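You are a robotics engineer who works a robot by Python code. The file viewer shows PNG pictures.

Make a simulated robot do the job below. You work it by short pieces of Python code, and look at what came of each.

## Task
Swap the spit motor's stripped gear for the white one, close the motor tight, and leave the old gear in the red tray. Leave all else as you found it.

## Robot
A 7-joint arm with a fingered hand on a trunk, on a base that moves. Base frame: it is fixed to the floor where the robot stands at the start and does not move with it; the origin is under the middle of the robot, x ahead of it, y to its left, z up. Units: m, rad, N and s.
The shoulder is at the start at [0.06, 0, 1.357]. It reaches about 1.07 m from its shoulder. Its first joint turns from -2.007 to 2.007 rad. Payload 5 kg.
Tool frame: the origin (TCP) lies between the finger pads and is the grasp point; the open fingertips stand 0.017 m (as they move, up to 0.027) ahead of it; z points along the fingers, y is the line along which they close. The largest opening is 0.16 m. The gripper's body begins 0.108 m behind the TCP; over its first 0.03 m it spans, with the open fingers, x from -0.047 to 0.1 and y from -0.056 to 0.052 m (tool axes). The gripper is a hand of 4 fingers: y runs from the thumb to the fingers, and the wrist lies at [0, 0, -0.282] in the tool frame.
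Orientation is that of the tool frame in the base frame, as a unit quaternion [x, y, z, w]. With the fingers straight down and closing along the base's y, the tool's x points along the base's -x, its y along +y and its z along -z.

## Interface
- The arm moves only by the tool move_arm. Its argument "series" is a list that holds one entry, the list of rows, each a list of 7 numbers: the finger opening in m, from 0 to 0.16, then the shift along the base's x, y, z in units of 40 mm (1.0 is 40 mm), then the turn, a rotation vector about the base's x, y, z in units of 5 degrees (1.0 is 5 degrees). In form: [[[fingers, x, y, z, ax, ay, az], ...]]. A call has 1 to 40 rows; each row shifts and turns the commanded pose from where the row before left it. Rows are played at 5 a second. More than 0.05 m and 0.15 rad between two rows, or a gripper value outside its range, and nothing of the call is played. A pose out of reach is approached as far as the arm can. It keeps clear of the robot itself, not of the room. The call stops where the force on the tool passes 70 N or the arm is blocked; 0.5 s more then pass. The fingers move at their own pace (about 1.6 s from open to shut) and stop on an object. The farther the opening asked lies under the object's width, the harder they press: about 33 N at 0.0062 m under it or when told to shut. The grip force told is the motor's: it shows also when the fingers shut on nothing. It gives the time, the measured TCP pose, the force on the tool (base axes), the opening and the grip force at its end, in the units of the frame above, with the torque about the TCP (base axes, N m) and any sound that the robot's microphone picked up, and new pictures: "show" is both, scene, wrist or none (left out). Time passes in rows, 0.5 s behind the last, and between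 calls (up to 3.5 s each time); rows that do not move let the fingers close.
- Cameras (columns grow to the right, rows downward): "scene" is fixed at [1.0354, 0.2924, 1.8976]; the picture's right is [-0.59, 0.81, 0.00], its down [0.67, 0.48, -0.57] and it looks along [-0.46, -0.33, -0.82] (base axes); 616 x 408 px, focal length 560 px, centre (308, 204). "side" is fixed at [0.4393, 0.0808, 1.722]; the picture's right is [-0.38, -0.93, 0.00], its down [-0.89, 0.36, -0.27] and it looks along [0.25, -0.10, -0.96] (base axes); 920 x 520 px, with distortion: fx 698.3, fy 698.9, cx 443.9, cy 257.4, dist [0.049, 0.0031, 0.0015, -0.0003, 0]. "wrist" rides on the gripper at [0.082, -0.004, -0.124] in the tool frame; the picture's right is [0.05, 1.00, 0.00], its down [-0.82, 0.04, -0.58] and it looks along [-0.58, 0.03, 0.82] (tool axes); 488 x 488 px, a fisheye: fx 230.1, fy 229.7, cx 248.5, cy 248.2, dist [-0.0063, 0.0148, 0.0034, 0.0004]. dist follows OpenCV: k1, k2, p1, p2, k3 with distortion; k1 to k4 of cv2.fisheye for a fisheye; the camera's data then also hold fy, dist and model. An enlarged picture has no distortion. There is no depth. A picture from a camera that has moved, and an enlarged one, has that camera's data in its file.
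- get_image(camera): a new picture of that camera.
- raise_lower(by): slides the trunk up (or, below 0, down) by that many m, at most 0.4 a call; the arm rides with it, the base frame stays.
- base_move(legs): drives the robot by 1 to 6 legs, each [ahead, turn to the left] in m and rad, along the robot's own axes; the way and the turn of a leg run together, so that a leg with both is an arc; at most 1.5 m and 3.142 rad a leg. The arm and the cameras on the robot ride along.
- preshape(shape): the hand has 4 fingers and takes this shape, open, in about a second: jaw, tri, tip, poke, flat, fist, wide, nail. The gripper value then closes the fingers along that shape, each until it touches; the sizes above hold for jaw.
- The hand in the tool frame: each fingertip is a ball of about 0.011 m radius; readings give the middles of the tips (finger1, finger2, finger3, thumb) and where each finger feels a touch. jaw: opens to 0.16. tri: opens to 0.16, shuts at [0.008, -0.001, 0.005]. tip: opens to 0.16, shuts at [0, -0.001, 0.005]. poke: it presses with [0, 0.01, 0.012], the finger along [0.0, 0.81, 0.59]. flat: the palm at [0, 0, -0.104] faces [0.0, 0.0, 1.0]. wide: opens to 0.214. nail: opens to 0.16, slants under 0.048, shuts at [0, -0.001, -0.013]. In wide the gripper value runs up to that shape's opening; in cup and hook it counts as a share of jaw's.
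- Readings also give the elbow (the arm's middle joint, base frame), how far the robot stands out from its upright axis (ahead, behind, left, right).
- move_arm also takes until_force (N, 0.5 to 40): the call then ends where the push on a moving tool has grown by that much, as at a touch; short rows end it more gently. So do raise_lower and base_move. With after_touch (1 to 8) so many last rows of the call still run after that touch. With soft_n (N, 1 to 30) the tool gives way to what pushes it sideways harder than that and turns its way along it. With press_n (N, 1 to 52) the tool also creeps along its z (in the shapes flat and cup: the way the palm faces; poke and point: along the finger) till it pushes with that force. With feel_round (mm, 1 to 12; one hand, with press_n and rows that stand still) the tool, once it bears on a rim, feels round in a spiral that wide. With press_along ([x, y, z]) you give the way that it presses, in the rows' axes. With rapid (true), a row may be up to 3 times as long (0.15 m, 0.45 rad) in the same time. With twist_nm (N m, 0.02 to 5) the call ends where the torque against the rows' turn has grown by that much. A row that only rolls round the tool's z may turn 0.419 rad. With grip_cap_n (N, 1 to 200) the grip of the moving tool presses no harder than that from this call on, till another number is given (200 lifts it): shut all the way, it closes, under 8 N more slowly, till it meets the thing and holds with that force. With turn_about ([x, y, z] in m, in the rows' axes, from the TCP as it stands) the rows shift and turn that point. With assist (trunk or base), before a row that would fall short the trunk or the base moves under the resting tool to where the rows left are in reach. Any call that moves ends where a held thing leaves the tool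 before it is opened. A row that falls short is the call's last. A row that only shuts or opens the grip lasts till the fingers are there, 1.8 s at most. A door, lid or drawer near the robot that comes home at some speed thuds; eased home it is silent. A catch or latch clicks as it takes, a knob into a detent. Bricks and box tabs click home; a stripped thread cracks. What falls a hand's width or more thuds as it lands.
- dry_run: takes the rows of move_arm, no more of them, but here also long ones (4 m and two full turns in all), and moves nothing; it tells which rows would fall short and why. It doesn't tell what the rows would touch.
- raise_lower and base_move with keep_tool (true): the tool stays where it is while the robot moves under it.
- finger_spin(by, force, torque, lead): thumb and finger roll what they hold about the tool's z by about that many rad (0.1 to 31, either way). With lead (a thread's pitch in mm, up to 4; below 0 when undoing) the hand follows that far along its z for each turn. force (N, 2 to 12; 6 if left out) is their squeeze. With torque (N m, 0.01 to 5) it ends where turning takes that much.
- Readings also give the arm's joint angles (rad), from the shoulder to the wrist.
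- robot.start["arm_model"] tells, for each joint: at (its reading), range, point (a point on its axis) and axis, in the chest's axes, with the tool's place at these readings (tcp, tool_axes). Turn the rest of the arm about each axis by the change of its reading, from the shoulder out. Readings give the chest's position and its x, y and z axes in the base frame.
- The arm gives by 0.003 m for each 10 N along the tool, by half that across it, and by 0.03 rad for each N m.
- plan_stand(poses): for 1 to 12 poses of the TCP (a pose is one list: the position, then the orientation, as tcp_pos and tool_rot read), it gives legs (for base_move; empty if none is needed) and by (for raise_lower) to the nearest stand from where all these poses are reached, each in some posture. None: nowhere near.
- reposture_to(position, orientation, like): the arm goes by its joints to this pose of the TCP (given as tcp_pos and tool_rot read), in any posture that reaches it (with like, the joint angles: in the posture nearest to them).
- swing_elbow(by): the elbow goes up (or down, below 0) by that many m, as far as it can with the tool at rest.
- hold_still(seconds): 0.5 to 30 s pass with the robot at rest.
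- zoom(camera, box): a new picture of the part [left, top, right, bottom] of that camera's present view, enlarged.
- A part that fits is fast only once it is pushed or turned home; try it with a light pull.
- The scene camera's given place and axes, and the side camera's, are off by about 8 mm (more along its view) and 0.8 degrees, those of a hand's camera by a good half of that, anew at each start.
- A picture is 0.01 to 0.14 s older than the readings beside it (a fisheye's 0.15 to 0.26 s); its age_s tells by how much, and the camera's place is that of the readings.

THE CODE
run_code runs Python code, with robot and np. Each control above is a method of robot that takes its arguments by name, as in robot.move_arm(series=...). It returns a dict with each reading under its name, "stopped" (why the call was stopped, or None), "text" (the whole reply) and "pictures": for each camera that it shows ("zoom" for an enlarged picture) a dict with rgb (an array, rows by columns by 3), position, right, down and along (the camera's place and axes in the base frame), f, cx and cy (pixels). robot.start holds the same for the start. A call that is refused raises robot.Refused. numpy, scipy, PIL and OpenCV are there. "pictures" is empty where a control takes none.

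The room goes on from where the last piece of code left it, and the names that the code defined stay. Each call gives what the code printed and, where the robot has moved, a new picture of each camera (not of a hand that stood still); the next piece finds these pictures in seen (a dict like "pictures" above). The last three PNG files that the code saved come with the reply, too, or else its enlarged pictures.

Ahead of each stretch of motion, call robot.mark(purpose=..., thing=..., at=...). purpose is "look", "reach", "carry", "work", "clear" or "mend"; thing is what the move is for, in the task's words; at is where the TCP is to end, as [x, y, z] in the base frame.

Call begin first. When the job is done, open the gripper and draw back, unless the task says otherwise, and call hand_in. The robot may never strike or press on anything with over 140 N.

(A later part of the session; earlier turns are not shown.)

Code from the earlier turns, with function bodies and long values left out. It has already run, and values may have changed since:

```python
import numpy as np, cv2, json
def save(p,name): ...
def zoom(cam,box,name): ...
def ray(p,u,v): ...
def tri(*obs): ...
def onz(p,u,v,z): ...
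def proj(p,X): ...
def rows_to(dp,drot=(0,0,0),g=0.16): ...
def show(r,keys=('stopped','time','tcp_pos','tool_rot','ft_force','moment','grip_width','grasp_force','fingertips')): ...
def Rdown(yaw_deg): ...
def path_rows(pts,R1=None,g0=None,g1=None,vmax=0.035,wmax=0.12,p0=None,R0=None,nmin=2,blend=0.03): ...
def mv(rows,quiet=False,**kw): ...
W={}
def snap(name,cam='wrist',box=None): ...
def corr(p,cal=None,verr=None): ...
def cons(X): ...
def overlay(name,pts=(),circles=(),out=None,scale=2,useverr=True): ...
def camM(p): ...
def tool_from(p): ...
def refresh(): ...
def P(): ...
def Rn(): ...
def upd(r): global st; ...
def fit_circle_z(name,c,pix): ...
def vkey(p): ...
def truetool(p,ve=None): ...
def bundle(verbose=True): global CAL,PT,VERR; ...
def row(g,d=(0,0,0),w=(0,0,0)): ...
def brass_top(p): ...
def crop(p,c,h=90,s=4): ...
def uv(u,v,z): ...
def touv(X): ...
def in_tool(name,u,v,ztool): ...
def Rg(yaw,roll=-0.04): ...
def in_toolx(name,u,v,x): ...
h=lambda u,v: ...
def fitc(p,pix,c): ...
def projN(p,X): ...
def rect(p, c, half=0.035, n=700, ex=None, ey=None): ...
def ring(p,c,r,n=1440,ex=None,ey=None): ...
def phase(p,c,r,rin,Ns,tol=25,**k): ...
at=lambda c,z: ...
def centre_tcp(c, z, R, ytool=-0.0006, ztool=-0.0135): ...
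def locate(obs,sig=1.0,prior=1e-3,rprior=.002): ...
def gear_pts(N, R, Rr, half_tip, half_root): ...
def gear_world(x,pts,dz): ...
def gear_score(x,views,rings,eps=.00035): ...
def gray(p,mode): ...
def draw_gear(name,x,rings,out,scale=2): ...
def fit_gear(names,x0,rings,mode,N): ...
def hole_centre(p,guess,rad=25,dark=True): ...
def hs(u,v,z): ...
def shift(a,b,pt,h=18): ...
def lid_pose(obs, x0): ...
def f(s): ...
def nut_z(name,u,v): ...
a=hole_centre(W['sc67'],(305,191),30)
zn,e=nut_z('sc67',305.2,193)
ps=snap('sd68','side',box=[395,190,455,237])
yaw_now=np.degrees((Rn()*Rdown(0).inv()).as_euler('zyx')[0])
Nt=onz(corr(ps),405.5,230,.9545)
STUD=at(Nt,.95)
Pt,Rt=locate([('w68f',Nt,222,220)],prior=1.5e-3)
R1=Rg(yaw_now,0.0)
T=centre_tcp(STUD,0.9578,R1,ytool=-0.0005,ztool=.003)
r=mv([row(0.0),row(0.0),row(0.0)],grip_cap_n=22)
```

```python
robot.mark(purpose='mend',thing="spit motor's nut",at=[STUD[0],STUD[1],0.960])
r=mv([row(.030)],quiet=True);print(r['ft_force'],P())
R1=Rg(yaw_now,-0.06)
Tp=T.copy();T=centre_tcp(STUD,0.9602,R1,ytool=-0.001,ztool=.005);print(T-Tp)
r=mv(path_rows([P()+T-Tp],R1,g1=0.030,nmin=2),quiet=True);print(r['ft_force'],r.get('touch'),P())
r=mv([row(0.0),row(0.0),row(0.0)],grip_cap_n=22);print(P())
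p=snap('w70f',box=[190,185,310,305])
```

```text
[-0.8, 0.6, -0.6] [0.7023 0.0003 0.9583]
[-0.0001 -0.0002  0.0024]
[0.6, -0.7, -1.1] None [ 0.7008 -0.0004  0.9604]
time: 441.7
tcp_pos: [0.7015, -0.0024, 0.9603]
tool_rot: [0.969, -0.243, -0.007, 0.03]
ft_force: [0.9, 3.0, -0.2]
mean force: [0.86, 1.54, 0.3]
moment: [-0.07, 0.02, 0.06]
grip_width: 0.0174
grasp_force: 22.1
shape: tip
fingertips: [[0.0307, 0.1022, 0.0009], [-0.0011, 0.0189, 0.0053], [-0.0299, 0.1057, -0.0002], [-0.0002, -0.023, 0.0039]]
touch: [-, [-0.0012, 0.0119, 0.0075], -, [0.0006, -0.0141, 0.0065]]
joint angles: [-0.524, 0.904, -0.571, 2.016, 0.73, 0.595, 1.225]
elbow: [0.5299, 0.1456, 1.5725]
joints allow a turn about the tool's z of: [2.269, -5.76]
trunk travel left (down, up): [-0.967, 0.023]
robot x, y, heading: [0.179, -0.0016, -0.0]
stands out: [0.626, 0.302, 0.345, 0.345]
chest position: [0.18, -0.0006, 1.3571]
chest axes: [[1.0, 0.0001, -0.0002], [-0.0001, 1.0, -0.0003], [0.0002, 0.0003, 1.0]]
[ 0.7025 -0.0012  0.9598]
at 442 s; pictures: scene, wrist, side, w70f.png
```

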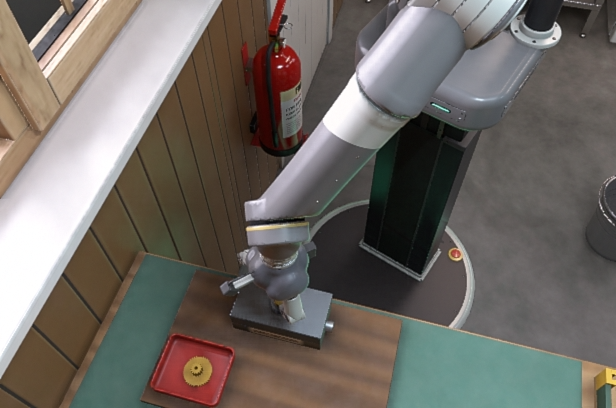

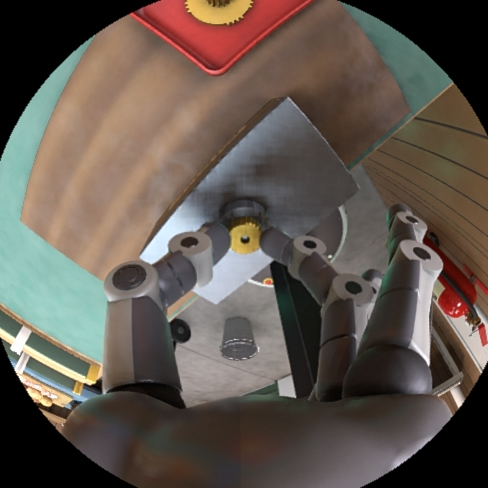

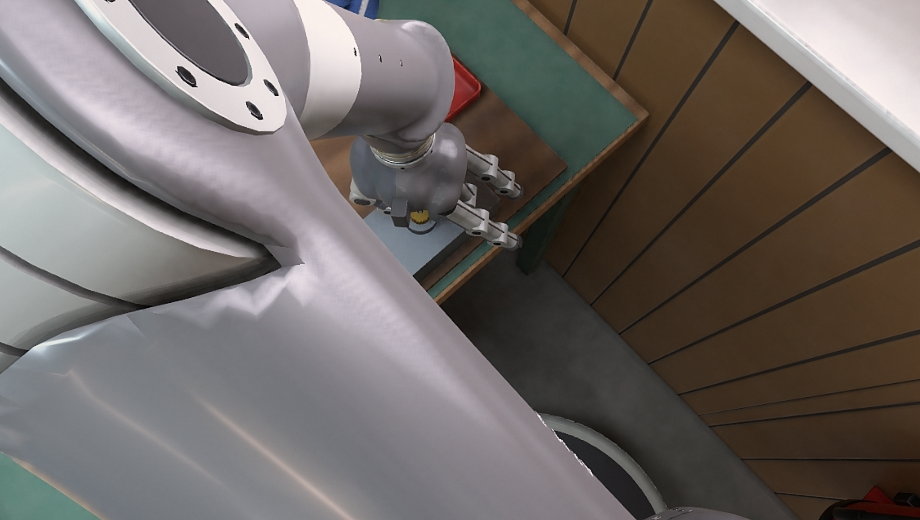

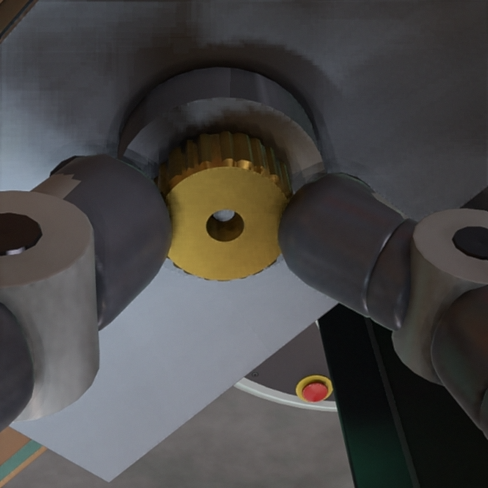

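```python
print(P(), yaw_now, STUD)
snap('w71a','wrist',[190,185,310,305])
snap('s71a','scene',[215,255,355,365])
```

```text
[ 0.7025 -0.0012  0.9598] 152.0333970179074 [ 0.7034 -0.0004  0.95  ]
at 442 s; pictures: w71a.png, s71a.png
```

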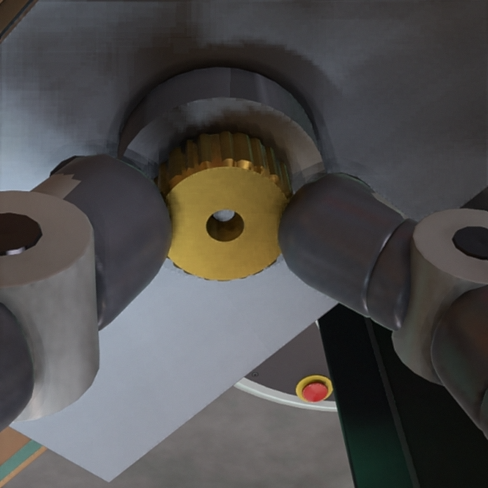

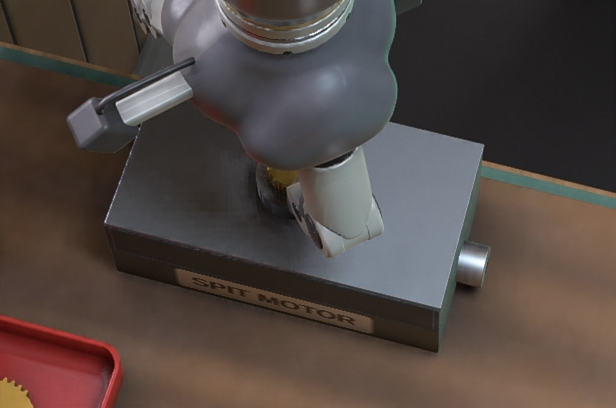

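```python
robot.mark(purpose='work',thing='nut of the spit motor',at=[float(x) for x in P()])
off=np.array([STUD[0],STUD[1],P()[2]])-P()
print(off)
rows=[row(0,w=(0,0,-0.025)) for i in range(24)]
r=mv(rows,twist_nm=0.25,turn_about=[float(x) for x in off*0.5])
import time
snap('w72a','wrist',[190,185,310,305])
snap('s72a','scene',[215,255,355,365])
```

```text
[0.0008 0.0008 0.    ]
time: 448.0
tcp_pos: [0.7006, -0.0013, 0.9673]
tool_rot: [0.857, -0.514, -0.014, 0.027]
ft_force: [-0.3, 2.6, 16.6]
moment: [0.1, -0.11, 0.32]
grip_width: 0.0144
grasp_force: 21.9
shape: tip
fingertips: [[0.0297, 0.0958, 0.003], [-0.0002, 0.0136, 0.0047], [-0.0301, 0.1073, -0.001], [0.0006, -0.0137, 0.001]]
touch: [-, [-0.0027, 0.0119, 0.016], -, [0.001, -0.0137, 0.0127]]
joint angles: [-0.616, 0.965, -0.707, 2.0, 0.831, 0.75, 1.663]
elbow: [0.5279, 0.1731, 1.5574]
joints allow a turn about the tool's z of: [1.745, -6.283]
trunk travel left (down, up): [-0.967, 0.023]
robot x, y, heading: [0.179, -0.0016, -0.0]
stands out: [0.602, 0.302, 0.345, 0.345]
chest position: [0.1801, -0.0001, 1.3584]
chest axes: [[1.0, 0.0002, 0.0008], [-0.0002, 1.0, -0.0003], [-0.0008, 0.0003, 1.0]]
at 448 s; pictures: scene, wrist, side, w72a.png, s72a.png
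```

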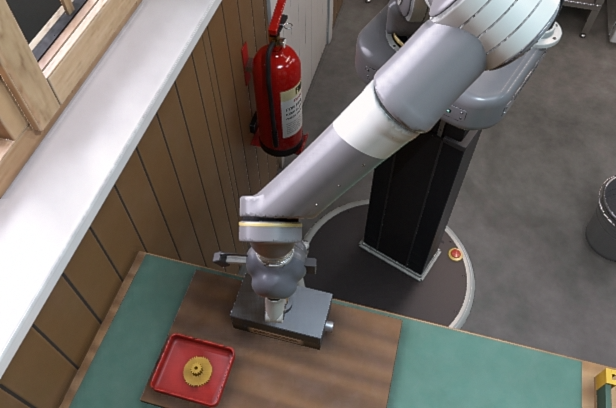

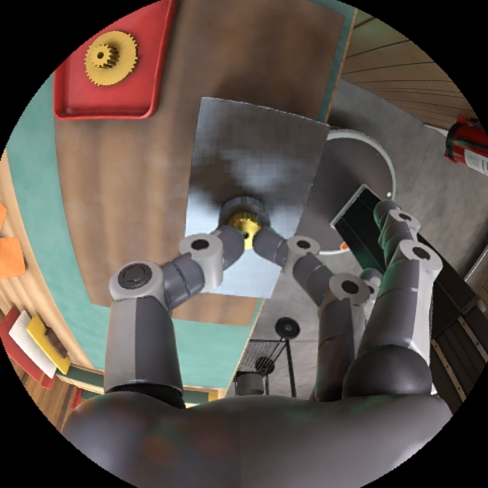

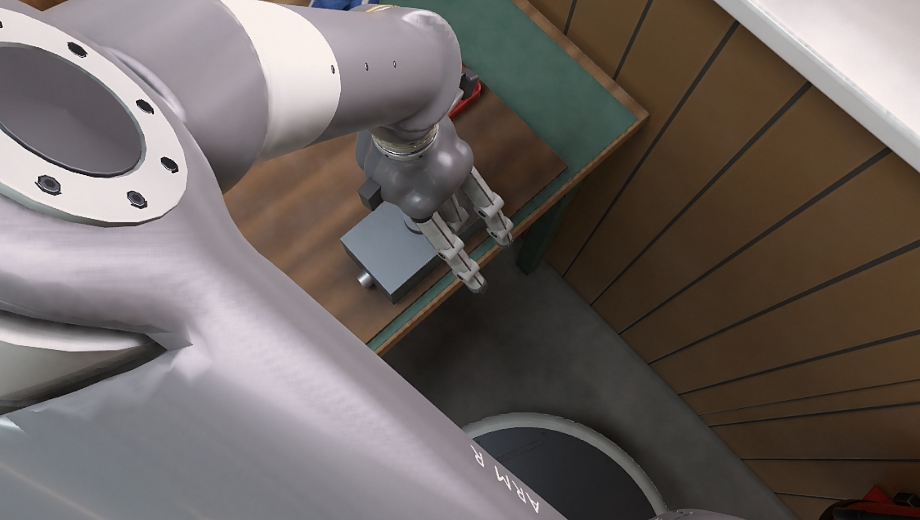

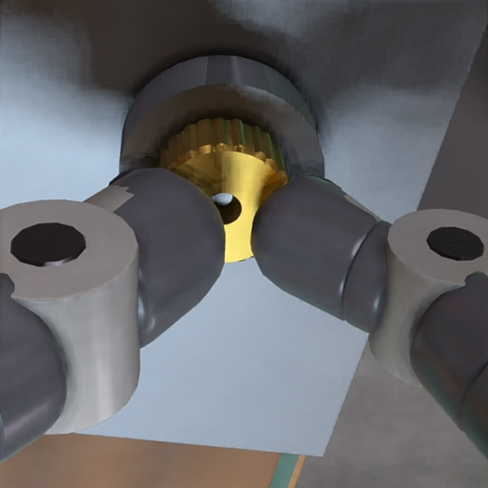

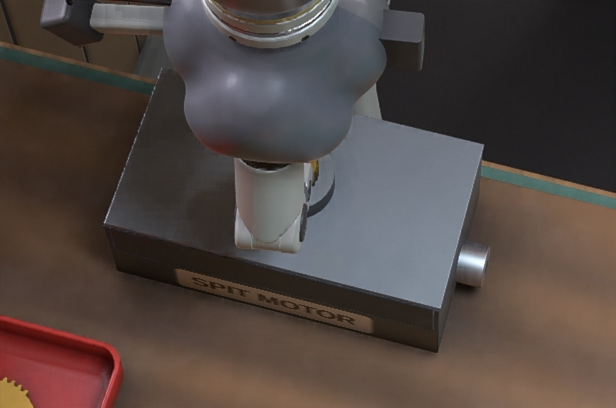

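```python
p0=P()
dz=[0.006,0.010,0.018,0.026,0.030,0.028,0.020,0.010]
dx=[0,0,0,-0.002,-0.006,-0.010,-0.008,-0.004]
rows=[row(0.06,d=(a,0,b)) for a,b in zip(dx,dz)]
print(robot.dry_run(series=[[[float(x) for x in r] for r in rows]])['text'])
robot.mark(purpose='clear',thing='nut of the spit motor',at=[0.7025+sum(dx),-0.001,0.96+sum(dz)])
r=mv(rows)
snap('s73a','scene',[215,255,355,365])
snap('s73b','scene',[245,275,317,325])
snap('s73c','scene',[135,320,255,408])
```

```text
every row is in reach
fingertips at the last pose, as now bent (base frame): [[0.6, -0.073, 1.112], [0.658, -0.008, 1.105], [0.562, -0.024, 1.116], [0.683, 0.005, 1.107]]
time: 450.1
tcp_pos: [0.6718, -0.003, 1.1089]
tool_rot: [0.855, -0.517, -0.015, 0.029]
ft_force: [0.6, -0.9, -0.2]
moment: [0.02, 0.0, -0.02]
grip_width: 0.0596
grasp_force: 0.0
shape: tip
fingertips: [[0.0302, 0.1243, -0.014], [0.0005, 0.0409, 0.0058], [-0.0298, 0.1246, -0.0142], [-0.0001, -0.0425, 0.0043]]
joint angles: [-0.846, 0.668, -0.99, 2.129, 0.483, 0.949, 1.792]
elbow: [0.4364, 0.171, 1.6491]
joints allow a turn about the tool's z of: [2.269, -6.109]
trunk travel left (down, up): [-0.967, 0.023]
robot x, y, heading: [0.179, -0.0016, -0.0]
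stands out: [0.579, 0.302, 0.345, 0.345]
chest position: [0.1809, -0.0001, 1.3574]
chest axes: [[1.0, 0.0001, -0.0002], [-0.0001, 1.0, -0.0001], [0.0002, 0.0001, 1.0]]
at 450 s; pictures: scene, wrist, side, s73a.png, s73b.png, s73c.png
```

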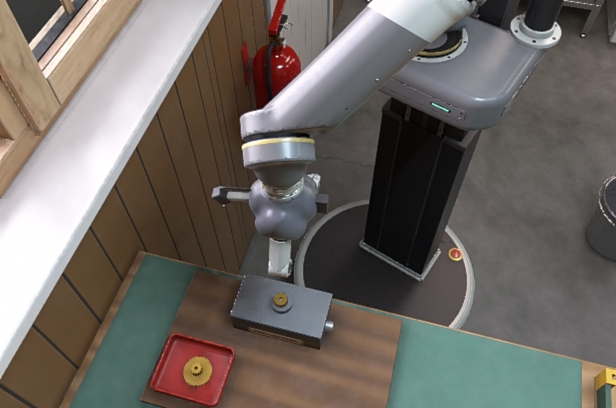

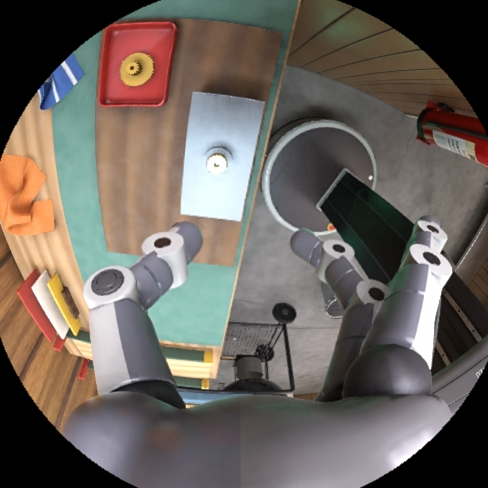

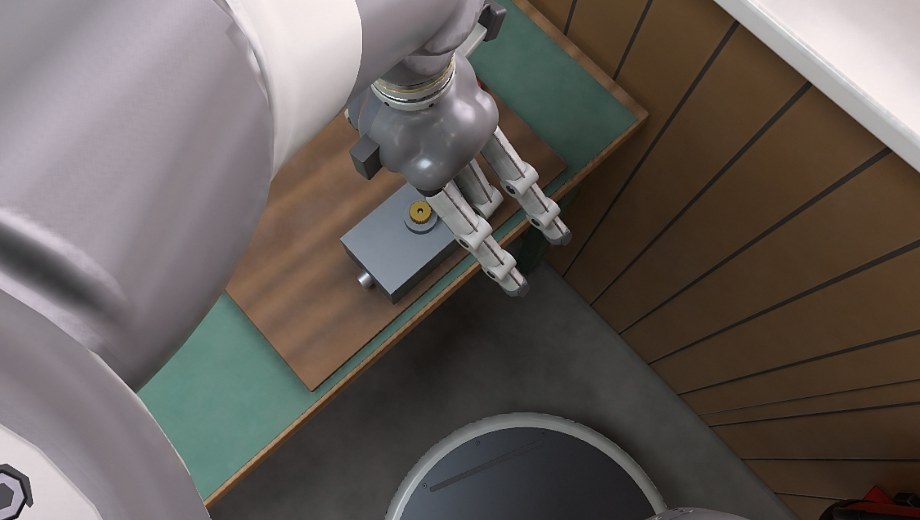

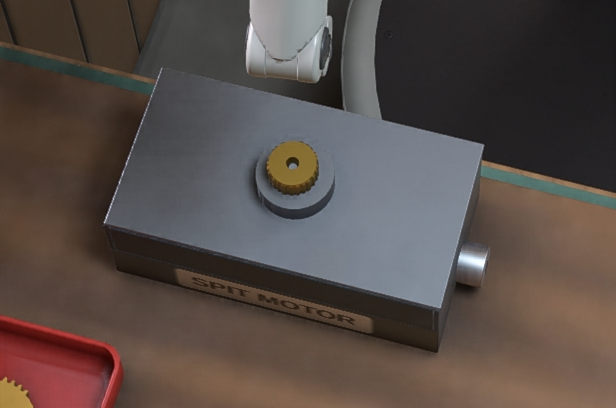

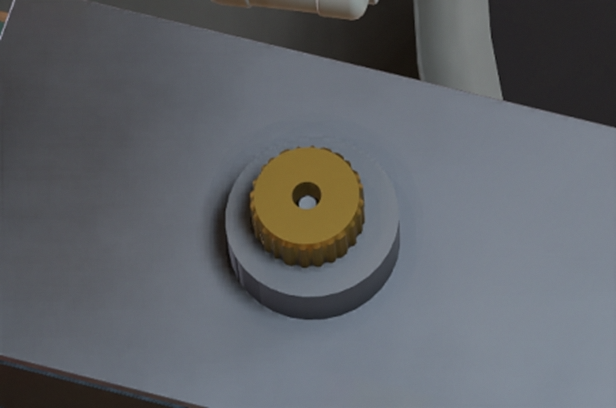

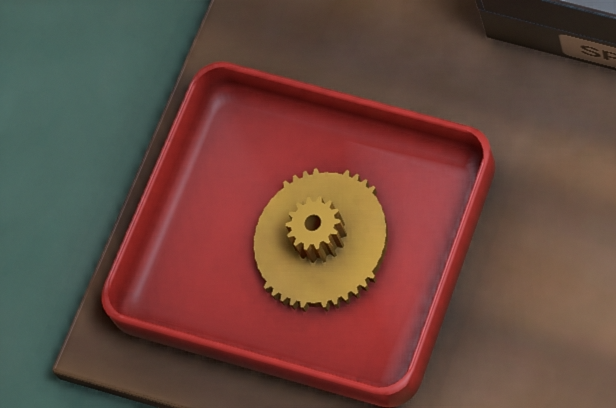

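```python
from PIL import Image
snap('d73a','side',[375,175,467,255])
for k in ('z1','z2','a1','a2'): print(k, W[k]['rgb'].shape, W[k].get('f'), W[k].get('cx'), W[k].get('cy'))
for k in ('s73a','s73b','d73a'): print(k, W[k]['rgb'].shape, W[k].get('f'), W[k].get('cx'), W[k].get('cy'))
def pair(a,b,n):
    A,B=W[a]['rgb'],W[b]['rgb']
    h=min(A.shape[0],B.shape[0])
    Image.fromarray(np.hstack([A[:h],B[:h]]).astype(np.uint8)).save(n)
pair('z1','s73a','c1.png'); pair('z2','s73b','c2.png'); pair('a2','d73a','c3.png')
```

```text
z1 (518, 920, 3) 1905.2 524.9 346.9
z2 (408, 616, 3) 2078.9 393.3 -189.2
a1 (518, 920, 3) 4519.9 608.0 532.7
a2 (408, 616, 3) 4573.6 528.3 -579.4
s73a (408, 616, 3) 2078.9 393.3 -189.2
s73b (408, 616, 3) 4573.6 528.3 -579.4
d73a (518, 920, 3) 4519.9 608.0 532.7
at 450 s; pictures: c1.png, c2.png, c3.png
```

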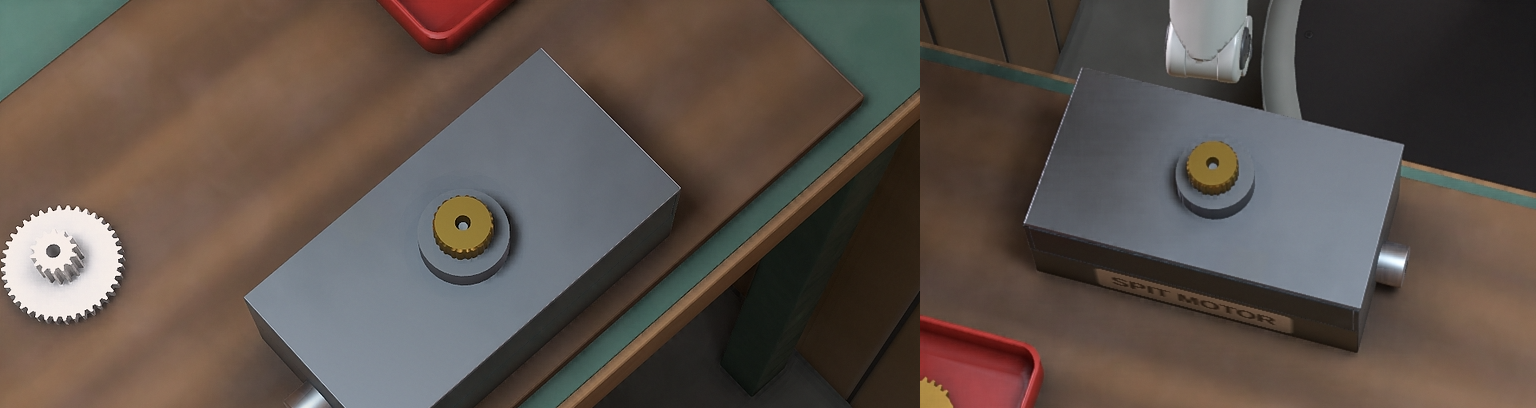

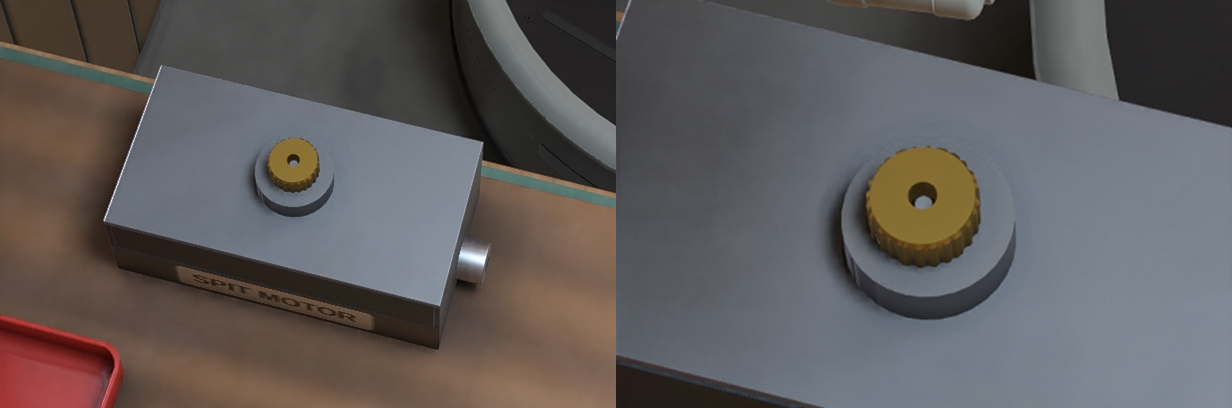

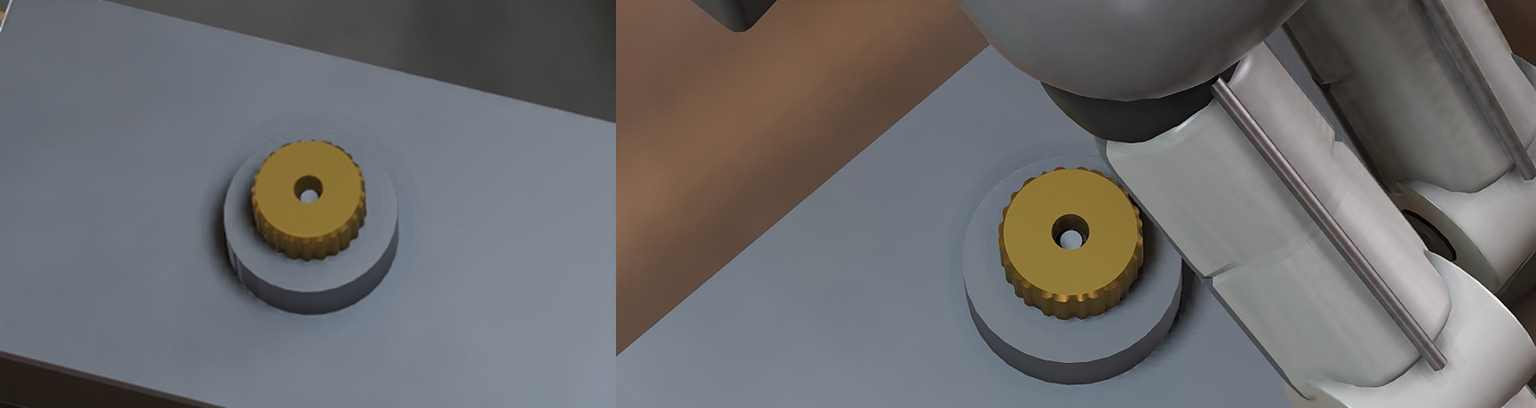

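```python
def crop(k,b,s): 
    return np.array(Image.fromarray(W[k]['rgb'].astype(np.uint8)).crop(b).resize(((b[2]-b[0])*s,(b[3]-b[1])*s),Image.LANCZOS))
Image.fromarray(np.hstack([crop('a1',(320,130,590,400),2),crop('d73a',(320,130,590,400),2)])).save('c4.png')
Image.fromarray(np.hstack([crop('a2',(210,120,410,330),3),crop('s73b',(210,120,410,330),3)])).save('c5.png')
Image.fromarray(np.hstack([W['z2']['rgb'],W['s73a']['rgb']]).astype(np.uint8)).save('c6.png')
```

```text
at 450 s; pictures: c4.png, c5.png, c6.png
```

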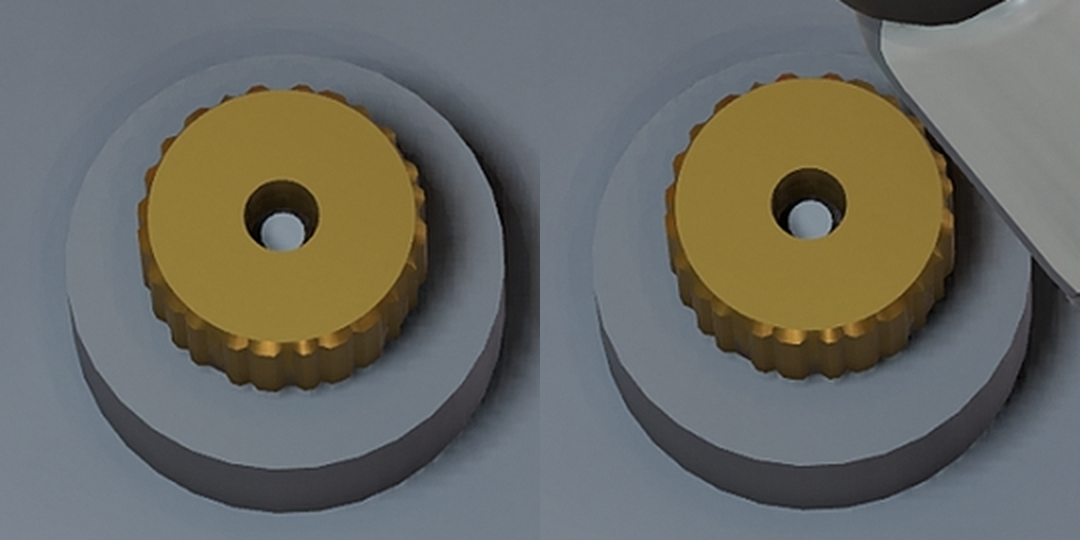

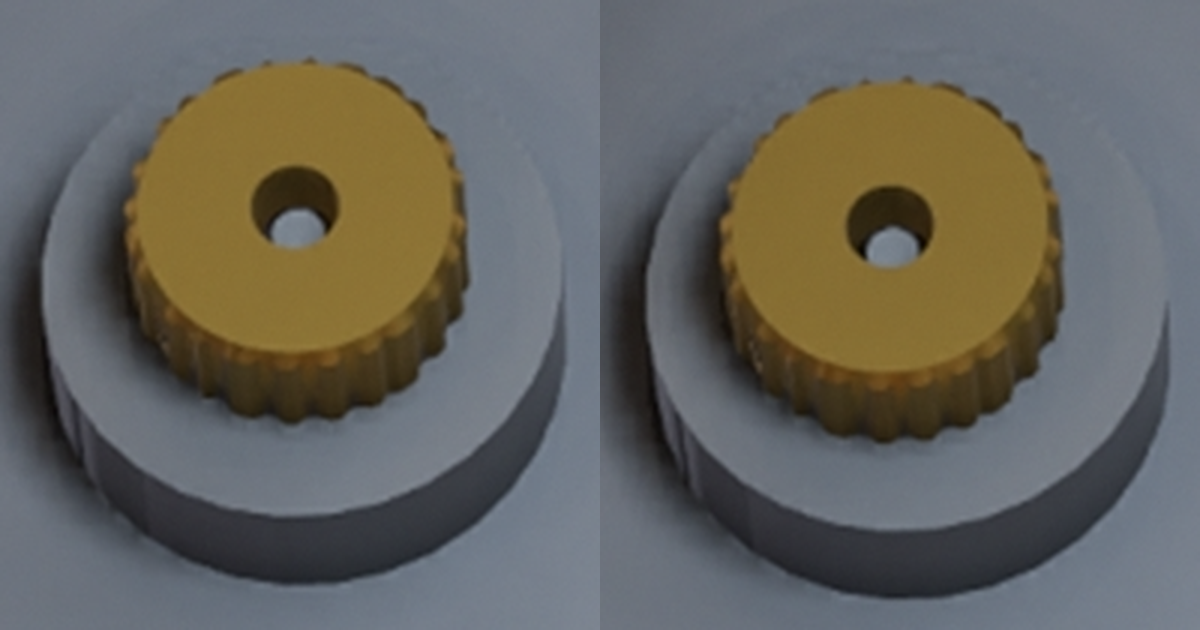

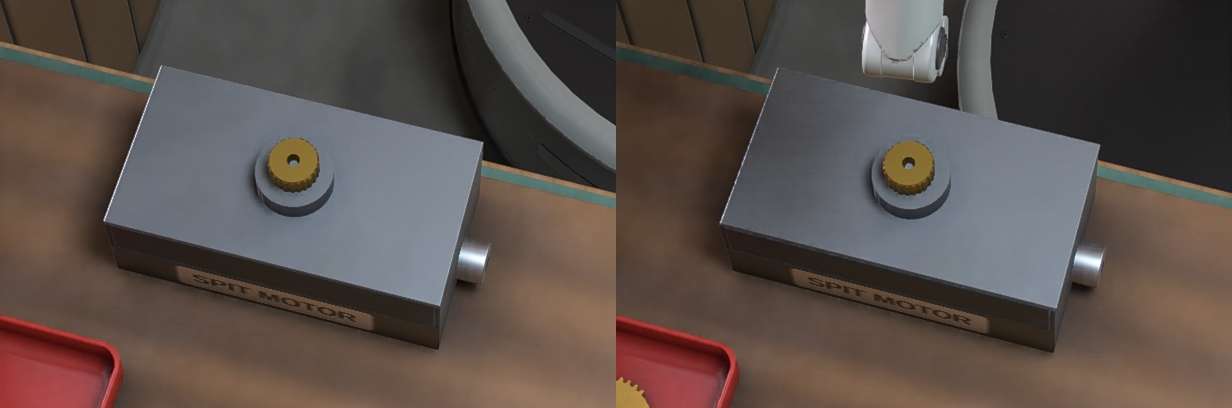

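Request:
hand_in()

```text
Handed in.
```

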